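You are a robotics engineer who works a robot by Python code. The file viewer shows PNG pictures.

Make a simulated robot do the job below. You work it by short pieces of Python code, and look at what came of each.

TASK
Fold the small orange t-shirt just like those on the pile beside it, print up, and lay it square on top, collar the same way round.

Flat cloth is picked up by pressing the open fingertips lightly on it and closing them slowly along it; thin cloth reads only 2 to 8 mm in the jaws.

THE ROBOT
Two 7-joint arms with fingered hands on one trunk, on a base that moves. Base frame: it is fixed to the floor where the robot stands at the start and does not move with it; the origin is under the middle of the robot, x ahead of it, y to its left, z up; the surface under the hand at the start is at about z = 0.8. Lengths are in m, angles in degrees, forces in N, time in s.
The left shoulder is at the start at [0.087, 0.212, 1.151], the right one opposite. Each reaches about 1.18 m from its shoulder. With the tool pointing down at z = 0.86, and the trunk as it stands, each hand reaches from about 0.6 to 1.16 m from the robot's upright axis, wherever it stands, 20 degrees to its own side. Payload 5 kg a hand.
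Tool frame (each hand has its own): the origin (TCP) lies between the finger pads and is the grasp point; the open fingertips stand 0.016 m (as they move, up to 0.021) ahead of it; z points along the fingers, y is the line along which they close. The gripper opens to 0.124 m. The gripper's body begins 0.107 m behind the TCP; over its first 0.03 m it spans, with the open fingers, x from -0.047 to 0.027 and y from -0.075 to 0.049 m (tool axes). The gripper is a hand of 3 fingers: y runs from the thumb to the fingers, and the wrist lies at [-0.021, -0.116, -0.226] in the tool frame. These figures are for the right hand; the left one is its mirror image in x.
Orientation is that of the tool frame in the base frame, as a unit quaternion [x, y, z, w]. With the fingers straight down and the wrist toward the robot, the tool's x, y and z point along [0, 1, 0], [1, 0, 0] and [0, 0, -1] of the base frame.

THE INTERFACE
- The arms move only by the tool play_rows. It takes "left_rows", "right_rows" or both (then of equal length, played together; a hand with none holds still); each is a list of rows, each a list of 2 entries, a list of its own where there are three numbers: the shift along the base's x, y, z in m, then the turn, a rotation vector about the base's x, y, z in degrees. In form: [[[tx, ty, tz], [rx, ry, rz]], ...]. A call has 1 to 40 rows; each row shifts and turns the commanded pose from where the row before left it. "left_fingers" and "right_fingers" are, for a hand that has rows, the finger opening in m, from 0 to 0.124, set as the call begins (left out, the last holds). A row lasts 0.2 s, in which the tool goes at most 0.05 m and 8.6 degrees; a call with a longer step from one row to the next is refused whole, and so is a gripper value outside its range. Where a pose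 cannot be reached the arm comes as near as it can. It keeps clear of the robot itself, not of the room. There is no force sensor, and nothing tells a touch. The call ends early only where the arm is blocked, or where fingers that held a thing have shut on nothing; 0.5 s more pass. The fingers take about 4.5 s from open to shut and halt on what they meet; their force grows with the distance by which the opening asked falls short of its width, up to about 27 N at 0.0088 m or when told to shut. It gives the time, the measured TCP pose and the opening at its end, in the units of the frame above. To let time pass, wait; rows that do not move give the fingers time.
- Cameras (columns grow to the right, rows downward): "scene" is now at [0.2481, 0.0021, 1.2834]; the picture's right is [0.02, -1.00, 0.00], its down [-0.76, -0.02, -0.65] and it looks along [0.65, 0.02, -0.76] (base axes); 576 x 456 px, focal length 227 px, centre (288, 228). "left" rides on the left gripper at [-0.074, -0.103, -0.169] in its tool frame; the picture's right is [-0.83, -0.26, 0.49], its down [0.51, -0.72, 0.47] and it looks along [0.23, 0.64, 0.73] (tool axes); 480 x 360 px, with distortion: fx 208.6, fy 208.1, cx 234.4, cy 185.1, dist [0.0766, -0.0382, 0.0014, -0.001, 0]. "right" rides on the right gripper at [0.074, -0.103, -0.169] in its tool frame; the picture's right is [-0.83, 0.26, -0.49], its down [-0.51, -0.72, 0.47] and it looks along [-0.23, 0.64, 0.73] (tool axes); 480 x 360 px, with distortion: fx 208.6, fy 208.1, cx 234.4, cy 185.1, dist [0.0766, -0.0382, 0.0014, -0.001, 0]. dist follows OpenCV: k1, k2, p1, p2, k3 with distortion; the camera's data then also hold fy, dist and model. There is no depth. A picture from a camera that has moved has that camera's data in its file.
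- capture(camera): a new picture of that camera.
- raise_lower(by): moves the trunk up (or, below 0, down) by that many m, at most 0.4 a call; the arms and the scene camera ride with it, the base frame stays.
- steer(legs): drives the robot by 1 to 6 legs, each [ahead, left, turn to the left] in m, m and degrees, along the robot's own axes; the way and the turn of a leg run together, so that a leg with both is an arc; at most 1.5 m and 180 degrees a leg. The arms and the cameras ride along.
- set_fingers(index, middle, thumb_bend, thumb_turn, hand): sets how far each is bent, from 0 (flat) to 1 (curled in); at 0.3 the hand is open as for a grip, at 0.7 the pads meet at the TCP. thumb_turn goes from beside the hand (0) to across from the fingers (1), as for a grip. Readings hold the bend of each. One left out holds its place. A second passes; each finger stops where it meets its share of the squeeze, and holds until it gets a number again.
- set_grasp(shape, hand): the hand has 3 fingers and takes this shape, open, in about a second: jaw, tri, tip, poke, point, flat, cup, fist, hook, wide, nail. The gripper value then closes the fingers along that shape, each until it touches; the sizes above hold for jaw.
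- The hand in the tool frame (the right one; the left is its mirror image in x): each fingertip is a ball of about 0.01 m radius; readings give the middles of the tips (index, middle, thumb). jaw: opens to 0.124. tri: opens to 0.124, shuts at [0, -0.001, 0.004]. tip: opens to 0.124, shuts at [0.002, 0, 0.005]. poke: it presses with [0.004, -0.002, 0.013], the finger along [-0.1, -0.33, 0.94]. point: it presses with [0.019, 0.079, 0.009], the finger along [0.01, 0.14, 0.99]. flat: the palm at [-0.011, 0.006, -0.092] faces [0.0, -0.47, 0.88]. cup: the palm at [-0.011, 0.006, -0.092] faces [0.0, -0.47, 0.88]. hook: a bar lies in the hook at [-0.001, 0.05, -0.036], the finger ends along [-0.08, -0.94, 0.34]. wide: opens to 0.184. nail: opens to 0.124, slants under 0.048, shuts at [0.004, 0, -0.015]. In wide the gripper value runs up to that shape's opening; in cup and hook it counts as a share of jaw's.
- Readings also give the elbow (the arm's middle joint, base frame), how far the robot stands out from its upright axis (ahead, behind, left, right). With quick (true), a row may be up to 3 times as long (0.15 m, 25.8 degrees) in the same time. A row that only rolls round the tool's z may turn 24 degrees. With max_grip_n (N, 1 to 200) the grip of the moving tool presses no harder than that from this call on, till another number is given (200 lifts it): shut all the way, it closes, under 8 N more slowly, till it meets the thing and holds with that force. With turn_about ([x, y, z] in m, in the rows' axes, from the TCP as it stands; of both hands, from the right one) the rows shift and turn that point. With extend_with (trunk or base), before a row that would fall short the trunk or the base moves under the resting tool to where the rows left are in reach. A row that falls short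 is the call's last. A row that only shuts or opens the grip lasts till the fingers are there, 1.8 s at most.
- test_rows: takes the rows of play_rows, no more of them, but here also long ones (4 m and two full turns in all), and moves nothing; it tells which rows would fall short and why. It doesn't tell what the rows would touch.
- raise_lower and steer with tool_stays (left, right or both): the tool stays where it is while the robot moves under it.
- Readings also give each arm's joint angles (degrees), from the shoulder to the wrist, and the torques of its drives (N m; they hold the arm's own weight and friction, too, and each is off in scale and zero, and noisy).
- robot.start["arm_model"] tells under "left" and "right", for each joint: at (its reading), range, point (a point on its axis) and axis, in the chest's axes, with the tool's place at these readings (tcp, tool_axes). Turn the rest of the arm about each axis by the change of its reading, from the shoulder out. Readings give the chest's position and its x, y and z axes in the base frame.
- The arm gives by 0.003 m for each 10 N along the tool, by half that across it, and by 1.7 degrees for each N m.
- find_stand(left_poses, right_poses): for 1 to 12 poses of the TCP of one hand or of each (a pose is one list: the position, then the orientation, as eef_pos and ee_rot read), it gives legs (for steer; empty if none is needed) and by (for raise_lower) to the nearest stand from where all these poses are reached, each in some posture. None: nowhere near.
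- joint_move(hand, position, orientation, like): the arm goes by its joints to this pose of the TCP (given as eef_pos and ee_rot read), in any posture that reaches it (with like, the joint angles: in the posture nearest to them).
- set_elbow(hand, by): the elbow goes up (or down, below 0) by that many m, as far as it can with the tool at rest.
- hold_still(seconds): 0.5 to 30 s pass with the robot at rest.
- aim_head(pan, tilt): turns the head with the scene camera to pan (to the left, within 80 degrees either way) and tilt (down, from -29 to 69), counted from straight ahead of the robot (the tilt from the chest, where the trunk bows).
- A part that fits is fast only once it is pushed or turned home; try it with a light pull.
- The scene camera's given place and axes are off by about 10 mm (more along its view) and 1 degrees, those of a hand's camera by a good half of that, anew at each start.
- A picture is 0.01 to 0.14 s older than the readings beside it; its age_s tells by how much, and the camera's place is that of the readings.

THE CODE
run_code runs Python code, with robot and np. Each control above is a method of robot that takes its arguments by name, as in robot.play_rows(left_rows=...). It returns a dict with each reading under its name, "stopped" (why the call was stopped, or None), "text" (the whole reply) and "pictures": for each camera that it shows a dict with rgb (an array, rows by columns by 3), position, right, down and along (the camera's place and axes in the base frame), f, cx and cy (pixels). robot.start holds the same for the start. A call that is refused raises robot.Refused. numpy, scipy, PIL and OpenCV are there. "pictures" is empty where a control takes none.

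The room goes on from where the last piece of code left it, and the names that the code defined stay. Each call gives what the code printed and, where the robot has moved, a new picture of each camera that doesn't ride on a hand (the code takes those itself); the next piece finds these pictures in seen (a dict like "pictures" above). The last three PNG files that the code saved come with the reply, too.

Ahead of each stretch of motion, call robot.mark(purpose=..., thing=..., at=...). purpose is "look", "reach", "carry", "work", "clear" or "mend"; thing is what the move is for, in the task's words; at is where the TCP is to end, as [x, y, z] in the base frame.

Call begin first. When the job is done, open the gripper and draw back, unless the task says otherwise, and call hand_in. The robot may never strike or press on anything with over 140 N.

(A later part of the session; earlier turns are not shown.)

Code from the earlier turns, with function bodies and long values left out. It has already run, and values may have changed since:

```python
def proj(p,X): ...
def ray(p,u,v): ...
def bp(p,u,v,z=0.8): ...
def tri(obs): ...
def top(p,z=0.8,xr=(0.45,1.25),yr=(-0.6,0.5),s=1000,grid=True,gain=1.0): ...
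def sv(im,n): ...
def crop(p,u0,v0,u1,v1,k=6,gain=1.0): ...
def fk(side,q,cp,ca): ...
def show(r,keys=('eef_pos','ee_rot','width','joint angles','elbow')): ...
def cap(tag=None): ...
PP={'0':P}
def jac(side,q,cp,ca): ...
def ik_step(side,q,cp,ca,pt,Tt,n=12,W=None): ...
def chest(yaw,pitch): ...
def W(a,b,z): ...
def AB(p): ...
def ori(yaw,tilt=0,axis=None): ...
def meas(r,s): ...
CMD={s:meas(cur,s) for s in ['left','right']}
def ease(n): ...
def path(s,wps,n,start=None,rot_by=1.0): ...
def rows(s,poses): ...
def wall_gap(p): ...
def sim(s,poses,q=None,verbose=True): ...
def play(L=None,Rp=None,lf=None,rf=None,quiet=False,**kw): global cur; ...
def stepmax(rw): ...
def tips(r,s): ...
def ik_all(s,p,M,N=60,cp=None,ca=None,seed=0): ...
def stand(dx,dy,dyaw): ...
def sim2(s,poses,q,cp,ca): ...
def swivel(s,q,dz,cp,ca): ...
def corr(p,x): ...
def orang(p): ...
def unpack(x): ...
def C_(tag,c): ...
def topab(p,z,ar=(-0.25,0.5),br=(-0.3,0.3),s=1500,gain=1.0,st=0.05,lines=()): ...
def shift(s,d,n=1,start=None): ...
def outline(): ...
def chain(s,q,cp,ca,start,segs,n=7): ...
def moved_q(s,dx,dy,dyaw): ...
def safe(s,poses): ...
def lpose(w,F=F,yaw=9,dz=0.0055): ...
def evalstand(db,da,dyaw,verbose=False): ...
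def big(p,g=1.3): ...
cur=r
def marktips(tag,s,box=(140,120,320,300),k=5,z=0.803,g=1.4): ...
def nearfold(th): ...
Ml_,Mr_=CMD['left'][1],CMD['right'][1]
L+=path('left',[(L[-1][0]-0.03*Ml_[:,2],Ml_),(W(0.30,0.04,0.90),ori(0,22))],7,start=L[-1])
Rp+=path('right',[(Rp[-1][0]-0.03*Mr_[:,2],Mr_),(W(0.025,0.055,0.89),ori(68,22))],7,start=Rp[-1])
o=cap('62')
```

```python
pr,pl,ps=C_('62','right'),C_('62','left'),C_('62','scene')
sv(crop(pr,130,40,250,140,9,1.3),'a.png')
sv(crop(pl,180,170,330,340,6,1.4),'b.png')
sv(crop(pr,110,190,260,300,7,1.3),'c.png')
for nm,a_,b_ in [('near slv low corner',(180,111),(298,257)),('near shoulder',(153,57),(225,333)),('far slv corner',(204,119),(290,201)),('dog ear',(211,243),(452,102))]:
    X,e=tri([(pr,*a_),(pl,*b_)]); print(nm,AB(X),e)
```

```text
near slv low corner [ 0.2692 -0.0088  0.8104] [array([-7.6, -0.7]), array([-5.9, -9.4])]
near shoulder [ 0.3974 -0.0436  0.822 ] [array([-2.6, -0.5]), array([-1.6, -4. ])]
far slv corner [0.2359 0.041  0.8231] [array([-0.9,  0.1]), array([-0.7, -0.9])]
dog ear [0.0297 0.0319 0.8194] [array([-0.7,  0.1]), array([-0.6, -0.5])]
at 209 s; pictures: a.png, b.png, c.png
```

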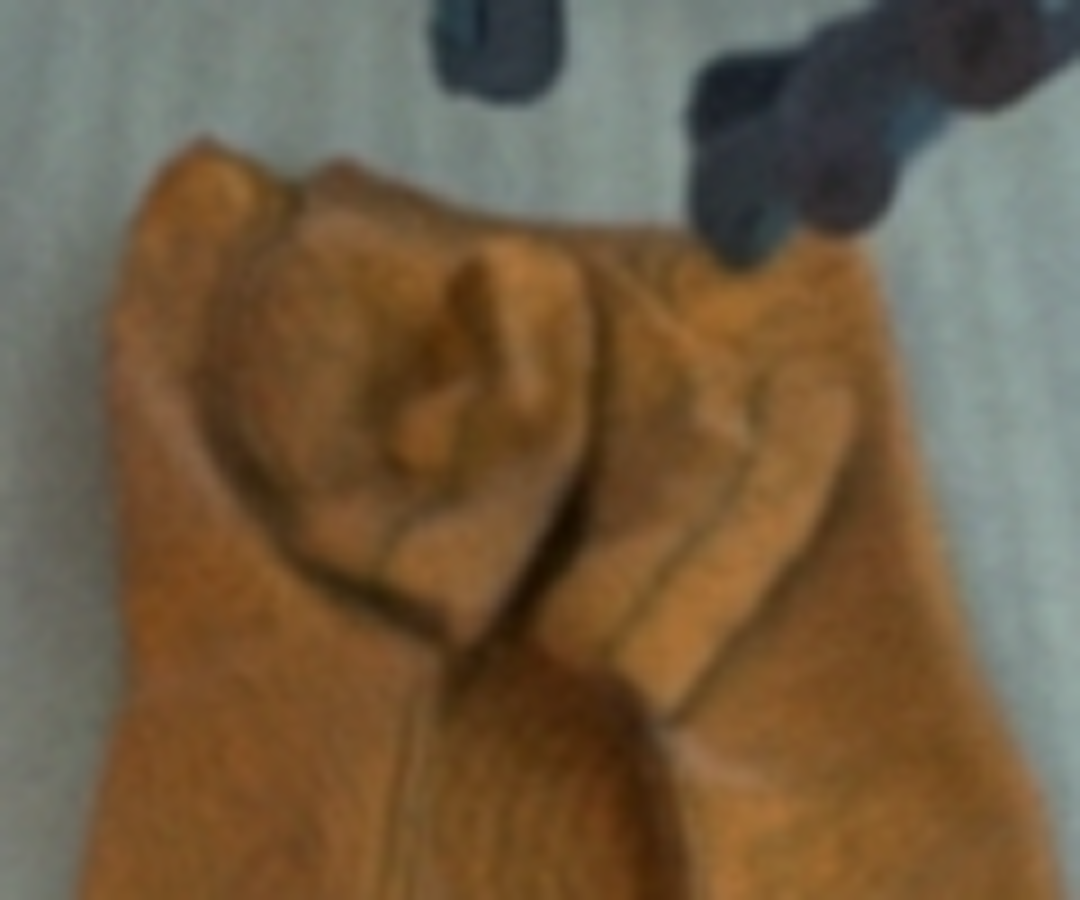

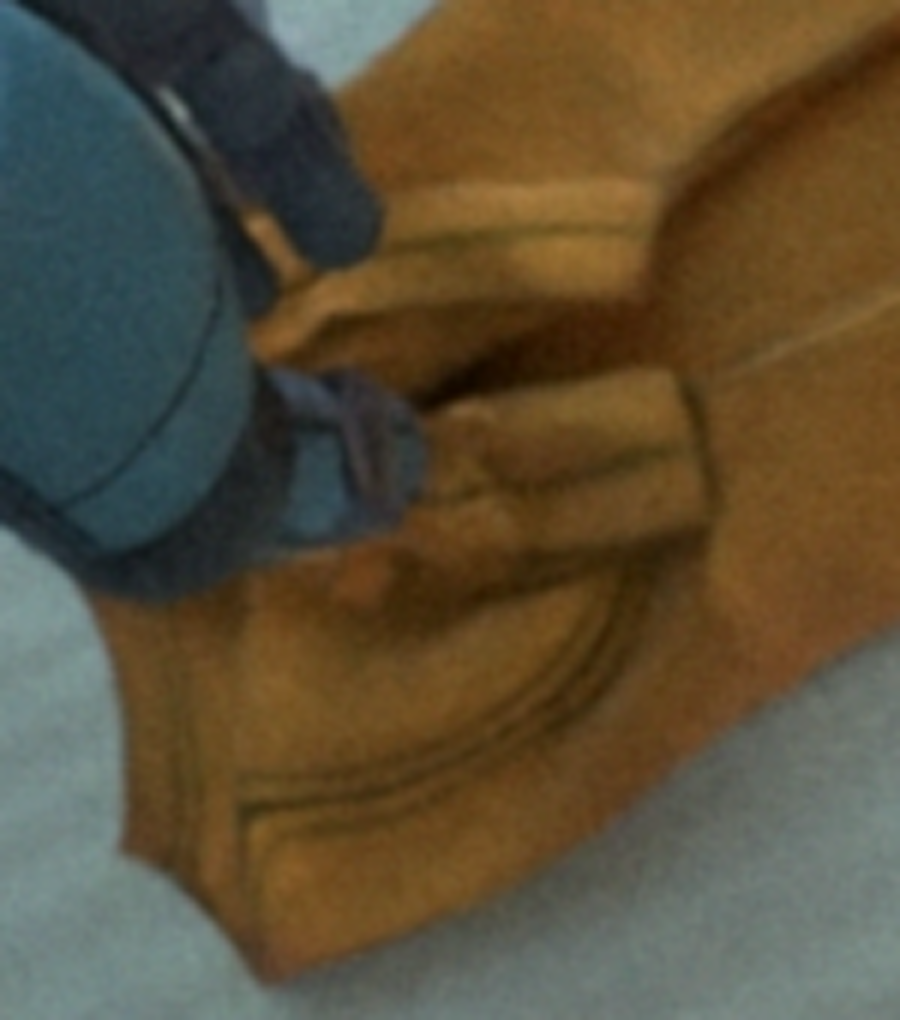

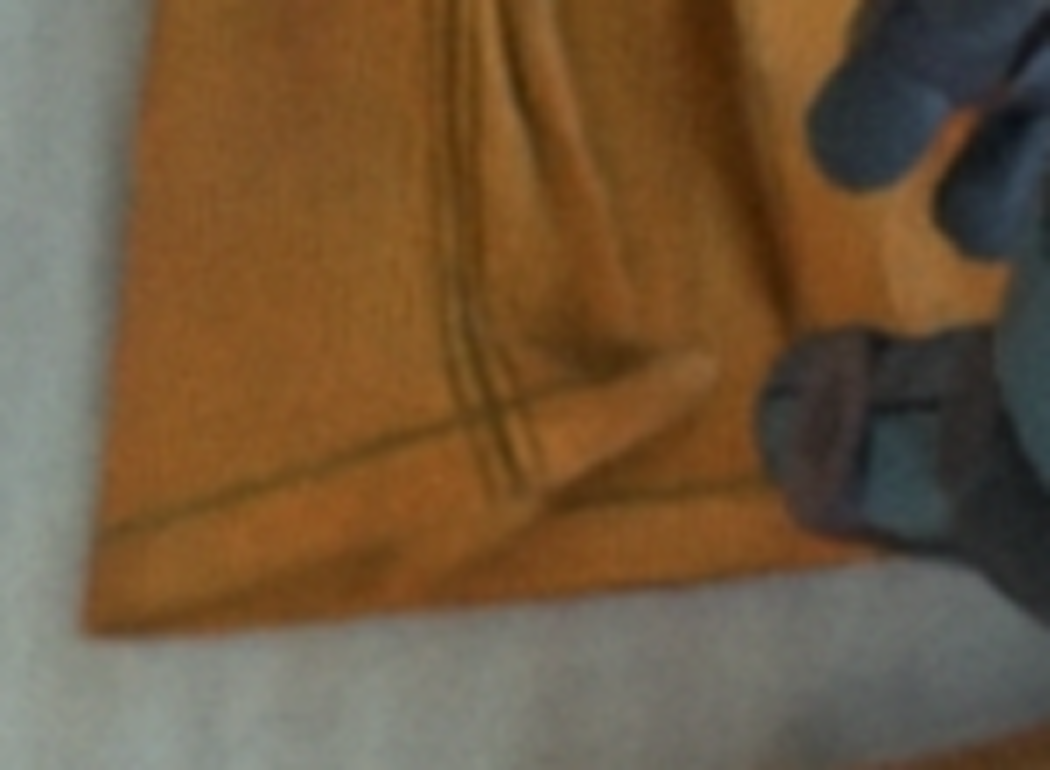

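```python
for nm,uv in [('apex',(187.8,67.8)),('bump',(177.8,87.8)),('mid',(188,86))]:
    print(nm,[AB(bp(pr,uv[0],uv[1],z)).round(3) for z in (0.825,0.835,0.845,0.855)])
for nm,uv in [('tip',(240,266.7)),('b2',(258,238))]:
    print(nm,[AB(bp(pl,uv[0],uv[1],z)).round(3) for z in (0.825,0.835,0.845,0.855)])
print(tri([(pr,177.8,87.8),(pl,240,266.7)]), AB(tri([(pr,177.8,87.8),(pl,240,266.7)])[0]))
print('near hem',AB(bp(pr,122,280.5,0.803)),AB(bp(pr,122,280.5,0.808)))
print('far hem',AB(bp(pl,407,59,0.805)),AB(bp(pl,407,59,0.812)))
sv(topab(pr,0.812,gain=1.3),'a.png'); sv(topab(pl,0.812,gain=1.3),'b.png')
sv(crop(PP['62']['scene'],250,180,390,280,8,1.2),'c.png')
```

```text
apex [array([0.366, 0.024, 0.825]), array([0.35 , 0.024, 0.835]), array([0.335, 0.023, 0.845]), array([0.32 , 0.023, 0.855])]
bump [array([0.308, 0.003, 0.825]), array([0.295, 0.004, 0.835]), array([0.282, 0.004, 0.845]), array([0.269, 0.004, 0.855])]
mid [array([0.314, 0.021, 0.825]), array([0.301, 0.021, 0.835]), array([0.288, 0.02 , 0.845]), array([0.274, 0.02 , 0.855])]
tip [array([0.338, 0.006, 0.825]), array([0.334, 0.006, 0.835]), array([0.331, 0.006, 0.845]), array([0.327, 0.005, 0.855])]
b2 [array([0.297, 0.023, 0.825]), array([0.295, 0.022, 0.835]), array([0.293, 0.021, 0.845]), array([0.291, 0.02 , 0.855])]
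(array([0.77140088, 0.17996293, 0.79447967]), [array([ 1.3, -0.1]), array([1. , 1.5])]) [0.3487 0.0046 0.7945]
near hem [ 0.0053 -0.0691  0.803 ] [ 0.0046 -0.0677  0.808 ]
far hem [0.0109 0.1091 0.805 ] [0.0162 0.1065 0.812 ]
at 209 s; pictures: a.png, b.png, c.png
```

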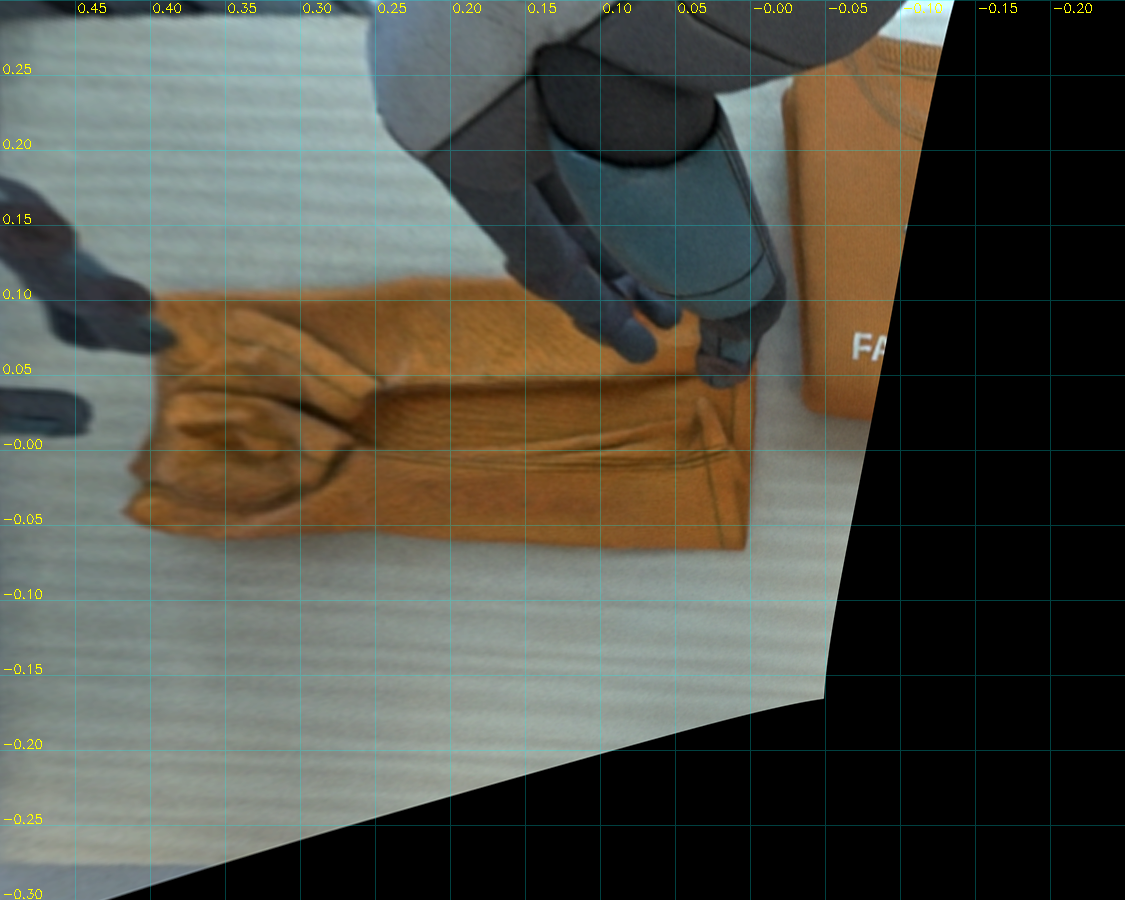

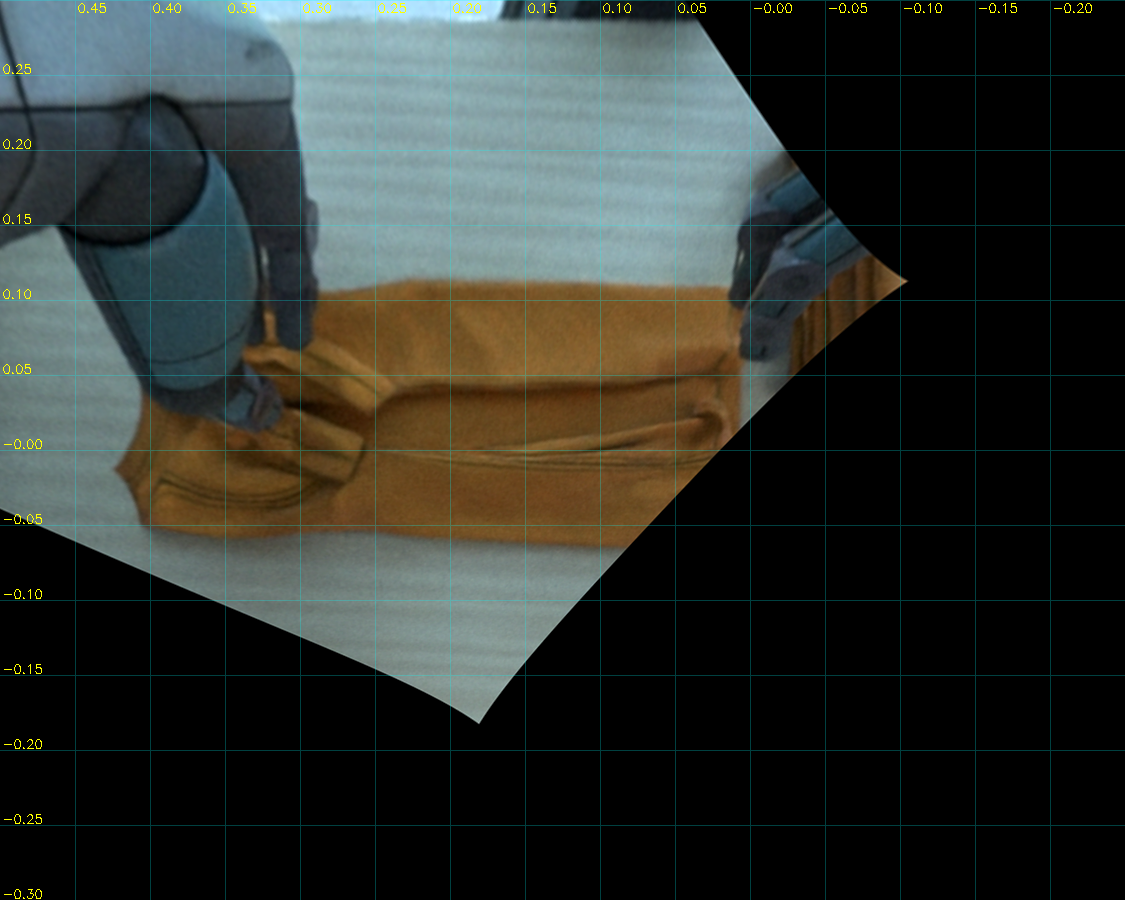

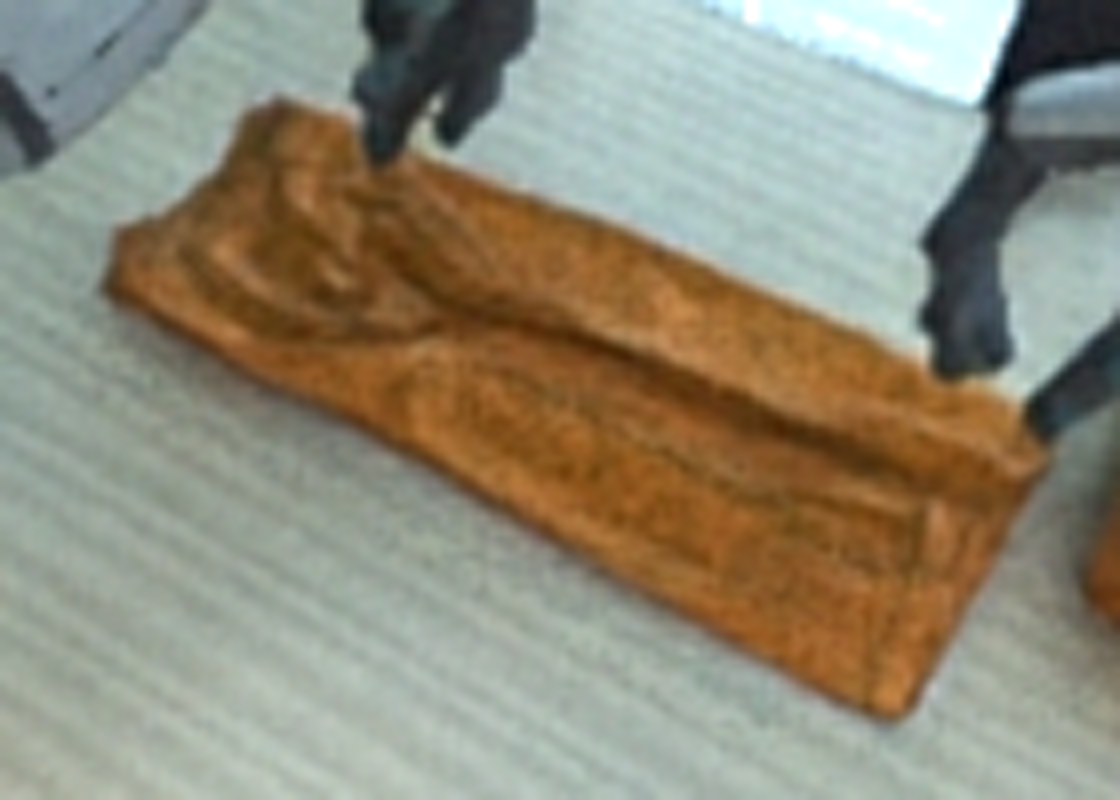

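```python
Mp=ori(0,4)
L=path('left',[(W(0.328,0.006,0.868),ori(0,8)),(W(0.329,-0.002,0.828),Mp)],10)
Mr2=ori(122)
Rp=path('right',[(W(0.03,0.085,0.875),ori(100,8)),(W(0.03,0.09,0.858),Mr2)],10)
safe('left',L); safe('right',Rp)
robot.mark(purpose='work',thing='pat the near sleeve of the orange t-shirt flat',at=[float(x) for x in L[-1][0]])
r=play(L=L,Rp=Rp,rf=0.042)
o=cap('63')
for s in ['left','right']: print([AB(t).round(4) for t in tips(cur,s)])
sv(big(o['right']),'b.png'); sv(big(o['left']),'c.png')
sv(topab(C_('63','scene'),0.808),'a.png')
```

```text
left [ 52.  27. -36.  95.  37. -73.   7.] wall 0.107 tab 0.193 err 0.000 lim 21(j6) step [0.014 3.625]
Traceback (most recent call last):
  File "code89", line 5, in <module>
    safe('left',L); safe('right',Rp)
    ~~~~^^^^^^^^^^
  File "code50", line 6, in safe
    assert float(v[1])>0.115 and float(v[3])>0.105 and float(v[5])<0.003,'unsafe'
           ^^^^^^^^^^^^^^^^^^^^^^^^^^^^^^^^^^^^^^^^^^^^^^^^^^^^^^^^^^^^^
AssertionError: unsafe
at 209 s; pictures: none, as the robot has not moved
```

```python
cp=np.array(cur['chest position']); ca=cur['chest axes']
for dz in [0,-0.03,-0.05,-0.07]:
    q=np.array(cur['left_joint angles'])
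    if dz: q=swivel('left',q,dz,cp,ca)
    segs=[[(W(0.328,0.006,0.868),ori(0,8)),(W(0.329,-0.002,0.828),Mp)],
          [(W(0.30,-0.005,0.88),ori(10,4)),(W(0.1,-0.035,0.88),ori(45)),(W(0.031,-0.043,0.82),ori(55))],
          [(W(0.08,-0.04,0.92),ori(55)),(W(0.205,-0.04,0.975),ori(50)),(W(0.32,-0.04,0.93),ori(45)),(W(0.365,-0.04,0.845),ori(40))],
          [(W(0.34,0.0,0.92),ori(-10)),(W(0.225,0.085,0.825),ori(-84))],
          [(W(0.25,0.085,1.09),ori(-84))],[(W(0.1,0.17,1.1),ori(-40)),(W(-0.06,0.22,1.09),ori(6))],[(W(-0.06,0.03,0.87),ori(6,-35))]]
    print(dz,np.round(q),' | '.join(chain('left',q,cp,ca,CMD['left'],segs)[1]))
q=np.array(cur['right_joint angles'])
for yw in (122,105):
    segs=[[(W(0.03,0.085,0.875),ori(100,8)),(W(0.03,0.09,0.82),Mr2)],
          [(W(0.08,0.085,0.92),ori(122)),(W(0.205,0.085,0.975),ori((122+yw)/2)),(W(0.32,0.085,0.93),ori(yw)),(W(0.365,0.085,0.845),ori(yw))],
          [(W(0.25,0.03,0.92),ori(60)),(W(0.235,-0.045,0.825),ori(6))],
          [(W(0.25,-0.045,1.09),ori(6))],[(W(0.0,0.08,1.1),ori(50)),(W(-0.19,0.22,1.09),ori(96))],[(W(-0.19,0.04,0.87),ori(96,-35))]]
    print(yw,' | '.join(chain('right',q,cp,ca,CMD['right'],segs)[1]))
```

```text
0 [ 67.  17. -40.  81.  42. -94.   8.] w 0.107 t 0.195 e 0.000 lim 22(j6) | w 0.113 t 0.112 e 0.000 lim 7(j6) | w 0.199 t 0.121 e 0.000 lim -0(j6) | w 0.111 t 0.184 e 0.000 lim 25(j6) | w 0.153 t 0.258 e 0.000 lim 10(j6) | w 0.160 t 0.340 e 0.000 lim 10(j2) | w 0.239 t 0.142 e 0.000 lim 11(j2)
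-0.03 [ 63.  11. -30.  81.  32. -99.   2.] w 0.164 t 0.164 e 0.000 lim 17(j6) | w 0.174 t 0.123 e 0.000 lim 10(j6) | w 0.230 t 0.125 e 0.000 lim 1(j6) | w 0.132 t 0.177 e 0.000 lim 24(j6) | w 0.164 t 0.251 e 0.000 lim 8(j6) | w 0.171 t 0.327 e 0.000 lim 8(j2) | w 0.259 t 0.129 e 0.000 lim 9(j2)
-0.05 [  60.    5.  -21.   81.   23. -103.   -5.] w 0.186 t 0.148 e 0.000 lim 13(j6) | w 0.201 t 0.122 e 0.000 lim 8(j2) | w 0.231 t 0.133 e 0.000 lim 6(j6) | w 0.143 t 0.159 e 0.000 lim 20(j6) | w 0.183 t 0.236 e 0.000 lim 2(j6) | w 0.197 t 0.303 e 0.000 lim 3(j2) | w 0.317 t 0.115 e 0.000 lim 5(j2)
-0.07 [  58.   -4.  -10.   81.   10. -105.  -14.] w 0.186 t 0.124 e 0.000 lim 10(j6) | w 0.201 t 0.134 e 0.000 lim -0(j2) | w 0.231 t 0.125 e 0.000 lim -1(j2) | w 0.143 t 0.134 e 0.000 lim 15(j6) | w 0.183 t 0.225 e 0.000 lim -1(j6) | w 0.197 t 0.293 e 0.000 lim 0(j2) | w 0.356 t 0.106 e 0.000 lim 1(j2)
122 w 0.613 t 0.245 e 0.000 lim 39(j6) | w 0.278 t 0.269 e 0.000 lim 28(j2) | w 0.303 t 0.176 e 0.000 lim 15(j6) | w 0.320 t 0.180 e 0.000 lim -0(j6) | w 0.356 t 0.386 e 0.000 lim 3(j6) | w 0.781 t 0.267 e 0.000 lim 24(j4)
105 w 0.613 t 0.245 e 0.000 lim 39(j6) | w 0.295 t 0.269 e 0.000 lim 32(j2) | w 0.317 t 0.168 e 0.000 lim 14(j6) | w 0.320 t 0.172 e 0.000 lim -1(j6) | w 0.356 t 0.392 e 0.000 lim 4(j6) | w 0.781 t 0.267 e 0.000 lim 24(j4)
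at 209 s; pictures: none, as the robot has not moved
```

```python
robot.mark(purpose='work',thing='pat the near sleeve of the orange t-shirt flat',at=[float(x) for x in L[-1][0]])
cur=robot.set_elbow(hand='left',by=-0.04); show(cur)
safe('left',L); safe('right',Rp)
r=play(L=L,Rp=Rp,rf=0.042)
o=cap('63')
for s in ['left','right']: print([AB(t).round(4) for t in tips(cur,s)])
sv(big(o['right']),'b.png'); sv(big(o['left']),'c.png')
sv(topab(C_('63','scene'),0.808),'a.png')
```

```text
t 210.1 stopped None
left [[0.8125, 0.1344, 0.9012], [0.695, 0.693, -0.148, -0.12], 0.023, [62.6, 10.2, -28.5, 80.9, 31.3, -100.0, 1.0], [0.3761, 0.1459, 0.994]]
right [[0.855, -0.1364, 0.8881], [0.187, 0.964, -0.056, -0.181], 0.0235, [62.4, 47.5, -48.0, 94.8, 80.5, -70.2, -0.9], [0.6921, -0.6229, 1.0831]]
base [0.1652, -0.294, 29.0] chest [0.1894, -0.2767, 1.3228] [0.8265, 0.458, -0.3272] out [0.87, 0.26, 0.37, 0.64] trunk [-0.503, 0.06]
left [ 46.  18. -24.  95.  29. -80.  -2.] wall 0.172 tab 0.161 err 0.000 lim 16(j6) step [0.014 3.625]
right [ 66.  41. -49.  82.  92. -78. -67.] wall 0.613 tab 0.275 err 0.000 lim 37(j6) step [8.000e-03 8.621e+00]
t 212.4 stopped None
left pos [0.7676 0.1589 0.8296] ab [ 0.3281 -0.0014  0.8296] err mm [ 0.7 -0.8  1.6] deg [ 0.2  0.2 -0. ] w 0.023 elbow [0.2469, 0.157, 0.927]
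   tips [[-0.0083, 0.0196, 0.0057], [0.0164, 0.0214, 0.0048], [0.0, -0.0223, 0.003]] tq [32.86, 5.44, 6.97, 15.7, 0.6, 1.14, -0.08]
right pos [ 0.8892 -0.1281  0.8561] ab [0.03   0.0895 0.8561] err mm [-0.5 -0.  -1.9] deg [ 0.3 -0.3  0.2] w 0.0421 elbow [0.7029, -0.571, 1.071]
   tips [[0.0086, 0.0305, 0.0053], [-0.015, 0.0309, 0.0044], [-0.0001, -0.0307, 0.0024]] tq [34.86, 9.87, 13.24, 9.97, 1.26, 0.25, 0.22]
[array([0.3179, 0.0168, 0.8225]), array([0.3422, 0.0212, 0.8232]), array([ 0.3305, -0.0237,  0.8282])]
[array([0.0536, 0.0684, 0.8508]), array([0.0644, 0.0894, 0.8519]), array([0.0025, 0.1032, 0.8536])]
at 212 s; pictures: scene, b.png, c.png, a.png
```

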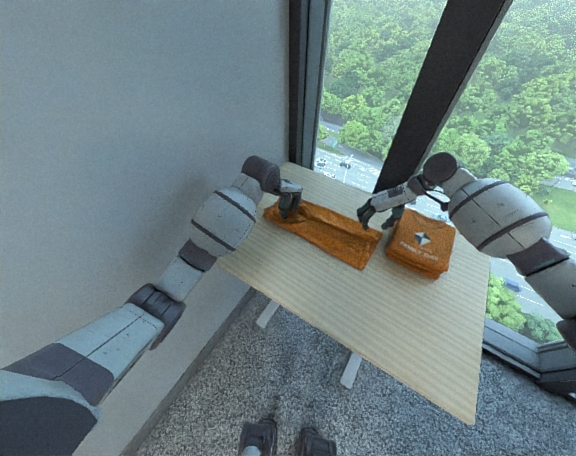

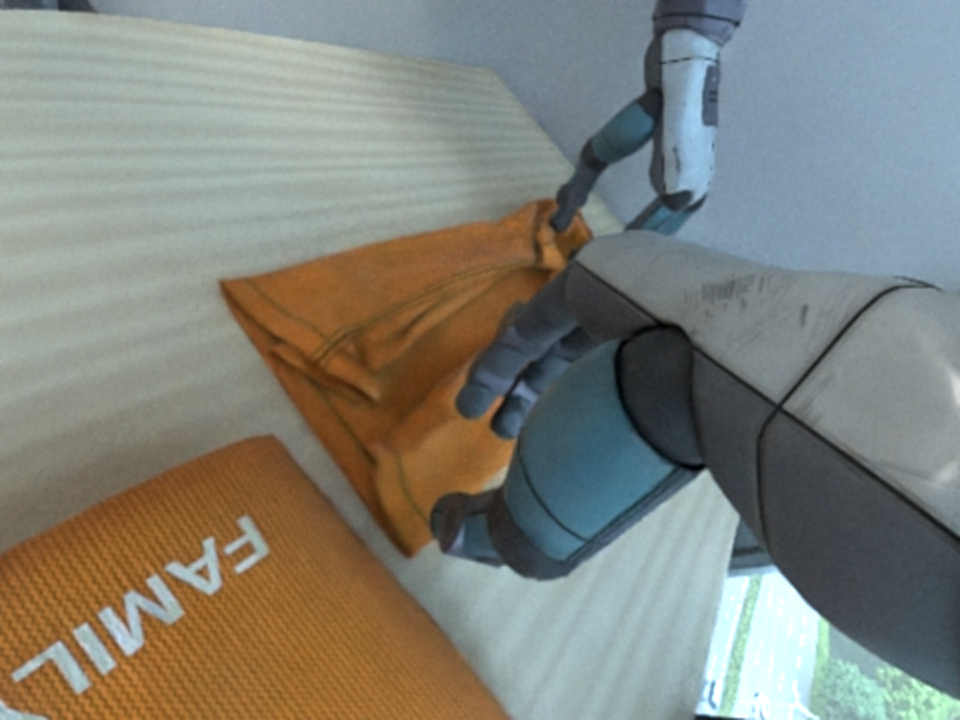

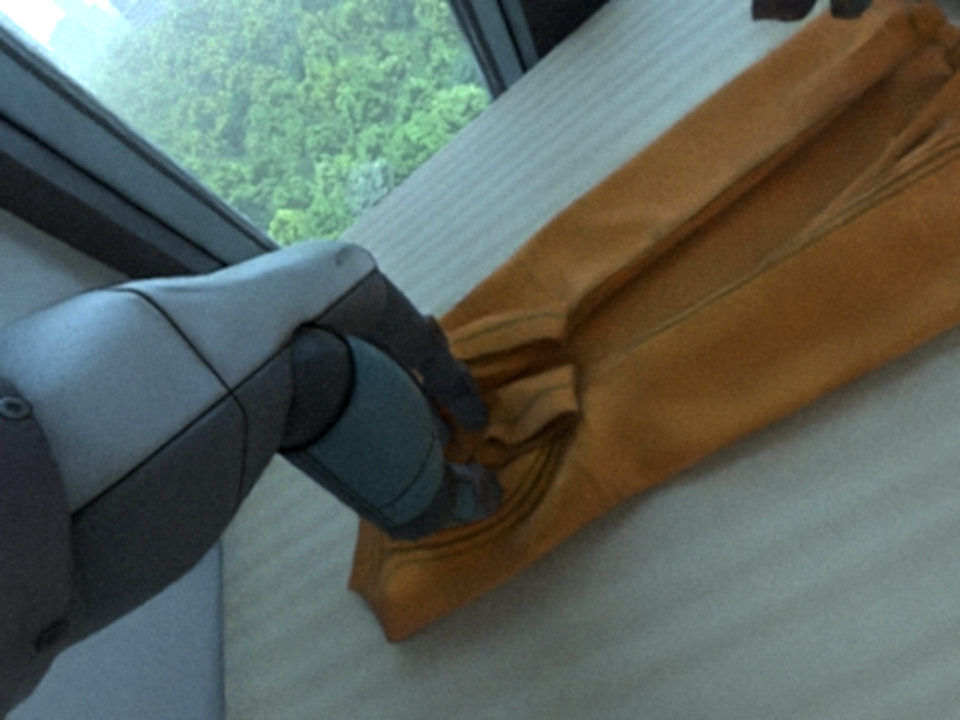

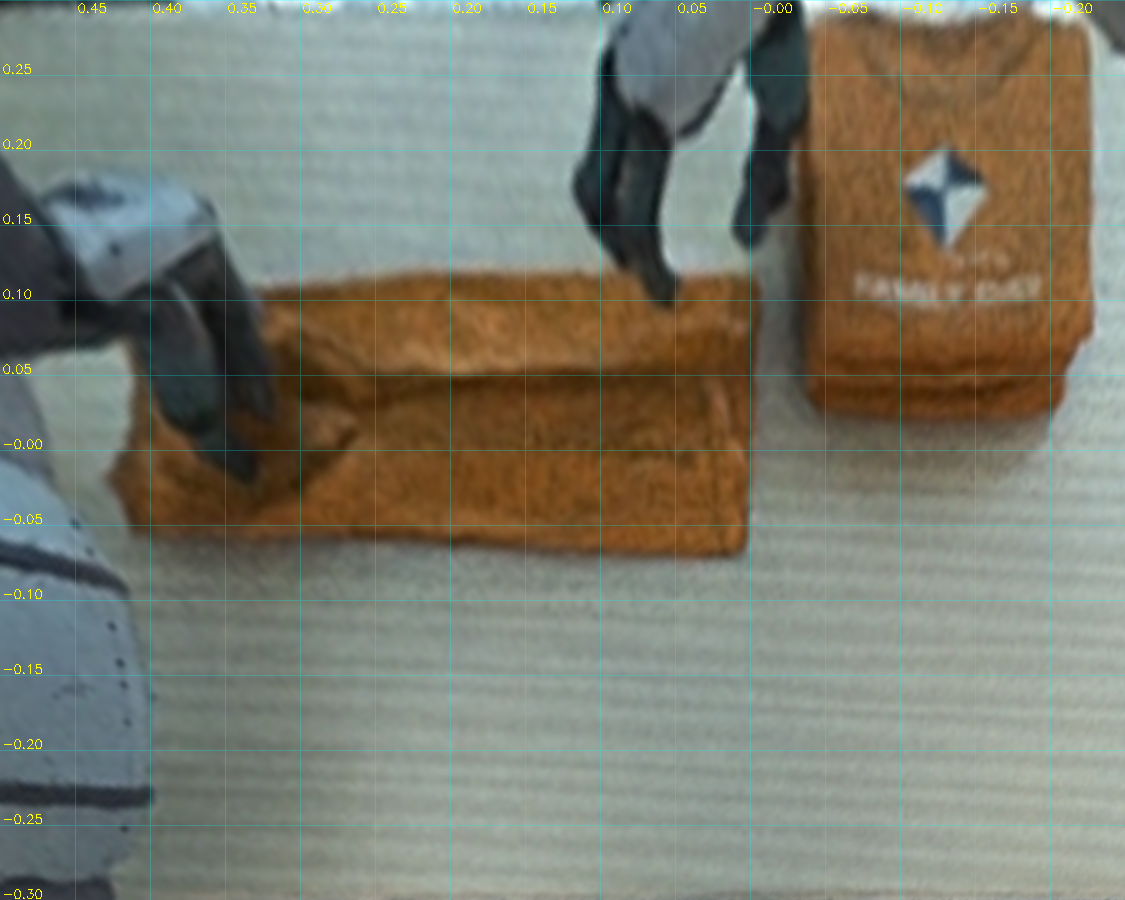

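```python
pr=C_('63','right')
for nm,uv in [('far hem',(205,279)),('near hem',(109.5,140.5)),('far flap corner',(186,223))]:
    print(nm,[AB(bp(pr,uv[0],uv[1],z)).round(4) for z in (0.803,0.81,0.82)])
sv(topab(pr,0.808,ar=(-0.1,0.2),br=(-0.12,0.16),s=3000,gain=1.2),'a.png')
def caps(s,q,cp,ca):
    p,M,pts=fk(s,q,cp,ca); sg=1 if s=='right' else -1
    T=lambda x,y,z: p+M@np.array([sg*x,y,z])
    out=[]
    def seg(a,b,r0,r1,nm,n=6):
        for t in np.linspace(0,1,n): out.append((a+(b-a)*t,r0+(r1-r0)*t,nm))
    seg(T(0,0,0),T(-0.005,-0.01,-0.11),0.025,0.055,'fing'); seg(T(-0.01,-0.01,-0.12),T(-0.021,-0.116,-0.226),0.04,0.05,'hand')
    seg(T(0.074,-0.103,-0.169),T(0.03,-0.11,-0.2),0.025,0.015,'cam',3)
    w=pts[5]; e=pts[3]
    seg(w,w+(e-w)*0.4,0.05,0.078,'fore'); seg(w+(e-w)*0.4,e,0.078,0.05,'fore2'); seg(e,pts[1],0.055,0.07,'upper')
    return out
def both(L,Rp,ql=None,qr=None,cpca=None):
    cp,ca=(np.array(cur['chest position']),cur['chest axes']) if cpca is None else cpca
    ql=np.array(cur['left_joint angles']) if ql is None else ql; qr=np.array(cur['right_joint angles']) if qr is None else qr
    best=(9,)
    for i,(l,r_) in enumerate(zip(L,Rp)):
        ql=ik_step('left',ql,cp,ca,*l,n=3)[0]; qr=ik_step('right',qr,cp,ca,*r_,n=3)[0]
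        for a in caps('left',ql,cp,ca):
            for b in caps('right',qr,cp,ca):
                dd=np.linalg.norm(a[0]-b[0])-a[1]-b[1]
                if dd<best[0]: best=(round(dd,3),i,a[2],b[2])
    return best,ql,qr
for yl,yr,tl in [(55,122,0),(45,122,0),(35,122,0),(45,122,-10),(35,110,-10)]:
    L1=path('left',[(W(0.30,-0.005,0.88),ori(10,4)),(W(0.1,-0.035,0.88),ori(yl-10)),(W(0.031,-0.043,0.82),ori(yl))],10)
    R1=path('right',[(W(0.03,0.09,0.82),ori(122))],10)
    L2=path('left',[(W(0.08,-0.043,0.92),ori(yl,tl)),(W(0.205,-0.043,0.975),ori(yl,tl)),(W(0.32,-0.043,0.93),ori(yl,tl)),(W(0.365,-0.043,0.845),ori(yl,tl))],14,start=L1[-1])
    R2=path('right',[(W(0.08,0.085,0.92),ori(122)),(W(0.205,0.085,0.975),ori((122+yr)/2)),(W(0.32,0.085,0.93),ori(yr)),(W(0.365,0.085,0.845),ori(yr))],14,start=R1[-1])
    print(yl,yr,tl,both(L1+L2,R1+R2)[0],sim2('left',L1+L2,np.array(cur['left_joint angles']),np.array(cur['chest position']),cur['chest axes'])[1])
    t=robot.test_rows(left_rows=rows('left',L1+L2),right_rows=rows('right',R1+R2)); print('   ',t['text'][:300])
```

```text
far hem [array([-0.0029,  0.1103,  0.803 ]), array([-0.0058,  0.1089,  0.81  ]), array([-0.0099,  0.107 ,  0.82  ])]
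near hem [array([ 0.0067, -0.0724,  0.803 ]), array([ 0.0035, -0.068 ,  0.81  ]), array([-0.0011, -0.0616,  0.82  ])]
far flap corner [array([0.0176, 0.0518, 0.803 ]), array([0.0141, 0.0523, 0.81  ]), array([0.009, 0.053, 0.82 ])]
Traceback (most recent call last):
  File "code92", line 32, in <module>
    print(yl,yr,tl,both(L1+L2,R1+R2)[0],sim2('left',L1+L2,np.array(cur['left_joint angles']),np.array(cur['chest position']),cur['chest axes'])[1])
                   ~~~~^^^^^^^^^^^^^
  File "code92", line 22, in both
    for a in caps('left',ql,cp,ca):
             ~~~~^^^^^^^^^^^^^^^^^
  File "code92", line 6, in caps
    p,M,pts=fk(s,q,cp,ca); sg=1 if s=='right' else -1
    ^^^^^^^
ValueError: too many values to unpack (expected 3)
at 212 s; pictures: a.png
```

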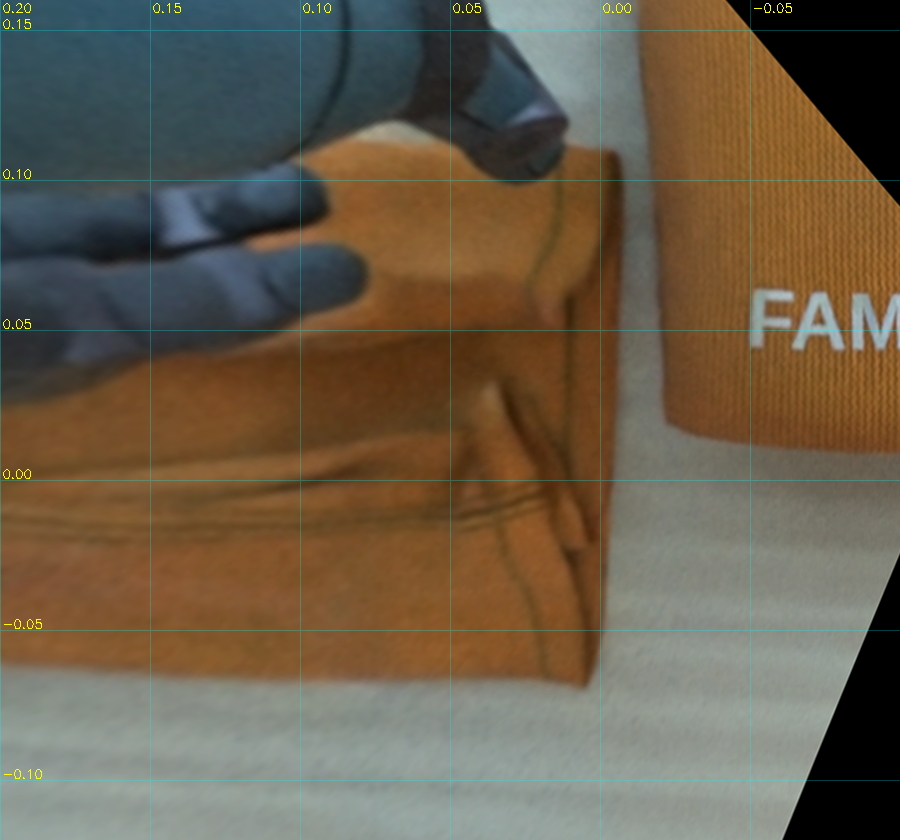

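```python
def caps(s,q,cp,ca):
    p,M,pts=fk(s,q,cp,ca)[:3]; sg=1 if s=='right' else -1
    T=lambda x,y,z: p+M@np.array([sg*x,y,z])
    out=[]
    def seg(a,b,r0,r1,nm,n=6):
        for t in np.linspace(0,1,n): out.append((a+(b-a)*t,r0+(r1-r0)*t,nm))
    seg(T(0,0,0),T(-0.005,-0.01,-0.11),0.025,0.055,'fing'); seg(T(-0.01,-0.01,-0.12),T(-0.021,-0.116,-0.226),0.04,0.05,'hand')
    seg(T(0.074,-0.103,-0.169),T(0.03,-0.11,-0.2),0.025,0.015,'cam',3)
    w=pts[5]; e=pts[3]
    seg(w,w+(e-w)*0.4,0.05,0.078,'fore'); seg(w+(e-w)*0.4,e,0.078,0.05,'fore2'); seg(e,pts[1],0.055,0.07,'upper')
    return out
for yl,yr,tl in [(55,122,0),(45,122,0),(35,122,0),(45,122,-10),(35,110,-10)]:
    L1=path('left',[(W(0.30,-0.005,0.88),ori(10,4)),(W(0.1,-0.035,0.88),ori(yl-10)),(W(0.031,-0.043,0.82),ori(yl))],10)
    R1=path('right',[(W(0.03,0.09,0.82),ori(122))],10)
    L2=path('left',[(W(0.08,-0.043,0.92),ori(yl,tl)),(W(0.205,-0.043,0.975),ori(yl,tl)),(W(0.32,-0.043,0.93),ori(yl,tl)),(W(0.365,-0.043,0.845),ori(yl,tl))],14,start=L1[-1])
    R2=path('right',[(W(0.08,0.085,0.92),ori(122)),(W(0.205,0.085,0.975),ori((122+yr)/2)),(W(0.32,0.085,0.93),ori(yr)),(W(0.365,0.085,0.845),ori(yr))],14,start=R1[-1])
    print(yl,yr,tl,both(L1+L2,R1+R2)[0],sim2('left',L1+L2,np.array(cur['left_joint angles']),np.array(cur['chest position']),cur['chest axes'])[1])
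    t=robot.test_rows(left_rows=rows('left',L1+L2),right_rows=rows('right',R1+R2)); print('   ',t['text'][:400])
```

```text
55 122 0 (np.float64(0.037), 15, 'fing', 'fing') wall 0.170 tab 0.115 err 0.000 lim -0(j6)
    every row is in reach
left fingertips at the last pose, as now bent (base frame): [[0.74, 0.202, 0.841], [0.721, 0.217, 0.841], [0.71, 0.172, 0.843]]
right fingertips at the last pose, as now bent (base frame): [[0.825, 0.226, 0.837], [0.845, 0.239, 0.838], [0.865, 0.178, 0.84]]
45 122 0 (np.float64(0.037), 14, 'fing', 'fing') wall 0.170 tab 0.121 err 0.000 lim 3(j6)
    every row is in reach
left fingertips at the last pose, as now bent (base frame): [[0.742, 0.199, 0.841], [0.726, 0.217, 0.841], [0.707, 0.175, 0.843]]
right fingertips at the last pose, as now bent (base frame): [[0.825, 0.226, 0.837], [0.845, 0.239, 0.838], [0.865, 0.178, 0.84]]
35 122 0 (np.float64(0.038), 15, 'fing', 'fing') wall 0.170 tab 0.119 err 0.000 lim 7(j6)
    every row is in reach
left fingertips at the last pose, as now bent (base frame): [[0.743, 0.195, 0.841], [0.73, 0.216, 0.841], [0.704, 0.178, 0.843]]
right fingertips at the last pose, as now bent (base frame): [[0.825, 0.226, 0.837], [0.845, 0.239, 0.838], [0.865, 0.178, 0.84]]
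45 122 -10 (np.float64(0.043), 9, 'fing', 'fing') wall 0.170 tab 0.121 err 0.000 lim 12(j6)
    every row is in reach
left fingertips at the last pose, as now bent (base frame): [[0.743, 0.199, 0.845], [0.727, 0.217, 0.842], [0.707, 0.175, 0.84]]
right fingertips at the last pose, as now bent (base frame): [[0.825, 0.226, 0.837], [0.845, 0.239, 0.838], [0.865, 0.178, 0.84]]
35 110 -10 (np.float64(0.043), 8, 'fing', 'fing') wall 0.170 tab 0.119 err 0.000 lim 17(j6)
    every row is in reach
left fingertips at the last pose, as now bent (base frame): [[0.744, 0.195, 0.845], [0.731, 0.216, 0.843], [0.705, 0.178, 0.84]]
right fingertips at the last pose, as now bent (base frame): [[0.83, 0.231, 0.837], [0.852, 0.239, 0.838], [0.86, 0.175, 0.84]]
at 212 s; pictures: scene
```

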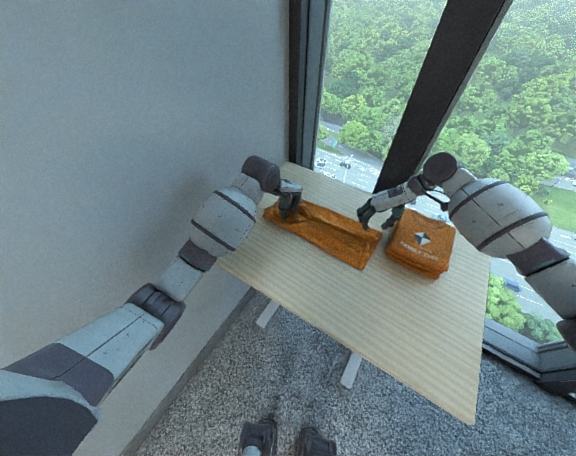

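```python
Ml=ori(52); Mr=ori(122)
gl=W(0.0315,-0.0435,0.832); gr=W(0.029,0.0905,0.832)
L=path('left',[(W(0.315,-0.003,0.865),ori(4,3)),(W(0.2,-0.025,0.885),ori(25)),(W(0.05,-0.042,0.865),ori(48)),(gl,Ml)],15)
Rp=[CMD['right']]*9+path('right',[(gr,Mr)],6)
safe('left',L); safe('right',Rp); print(both(L,Rp)[0])
robot.mark(purpose='reach',thing='hem corners of the orange t-shirt',at=[float(x) for x in gl-np.array([0,0,0.015])])
r=play(L=L,Rp=Rp,lf=0.044)
o=cap('64')
for s in ['left','right']: print([AB(t).round(4) for t in tips(cur,s)])
sv(marktips('64','right',z=0.808),'b.png'); sv(marktips('64','left',(160,120,340,300),z=0.808),'c.png')
sv(topab(C_('64','scene'),0.808),'a.png')
```

```text
left [  36.   -8.  -45.  102.  -28. -103.   59.] wall 0.168 tab 0.127 err 0.000 lim 10(j6) step [0.038 6.103]
right [ 64.  40. -49.  80.  91. -77. -69.] wall 0.613 tab 0.257 err 0.000 lim 37(j6) step [0.006 0.   ]
(np.float64(0.044), 14, 'fing', 'fing')
t 216.0 stopped None
left pos [ 0.757  -0.1418  0.833 ] ab [ 0.0302 -0.0434  0.833 ] err mm [ 0.3 -1.3  1. ] deg [-0.   0.3 -0.1] w 0.0446 elbow [0.3169, -0.0079, 0.8949]
   tips [[-0.0086, 0.0315, 0.004], [0.0154, 0.0321, 0.0037], [-0.0001, -0.0331, 0.0038]] tq [26.9, -14.67, 5.32, 15.81, -0.37, 0.53, -0.29]
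right pos [ 0.8893 -0.129   0.8296] ab [0.0291 0.0895 0.8296] err mm [-1.  -0.  -2.4] deg [ 0.2 -0.3  0.2] w 0.0421 elbow [0.7, -0.569, 1.0651]
   tips [[0.0086, 0.0305, 0.0053], [-0.015, 0.0309, 0.0044], [-0.0001, -0.0307, 0.0024]] tq [35.11, 10.92, 13.29, 10.44, 1.29, 0.3, 0.13]
[array([ 0.0469, -0.0153,  0.8289]), array([ 0.064 , -0.0321,  0.8292]), array([ 0.0063, -0.0663,  0.8293])]
[array([0.0527, 0.0684, 0.8243]), array([0.0635, 0.0894, 0.8253]), array([0.0016, 0.1032, 0.8272])]
at 216 s; pictures: scene, b.png, c.png, a.png
```

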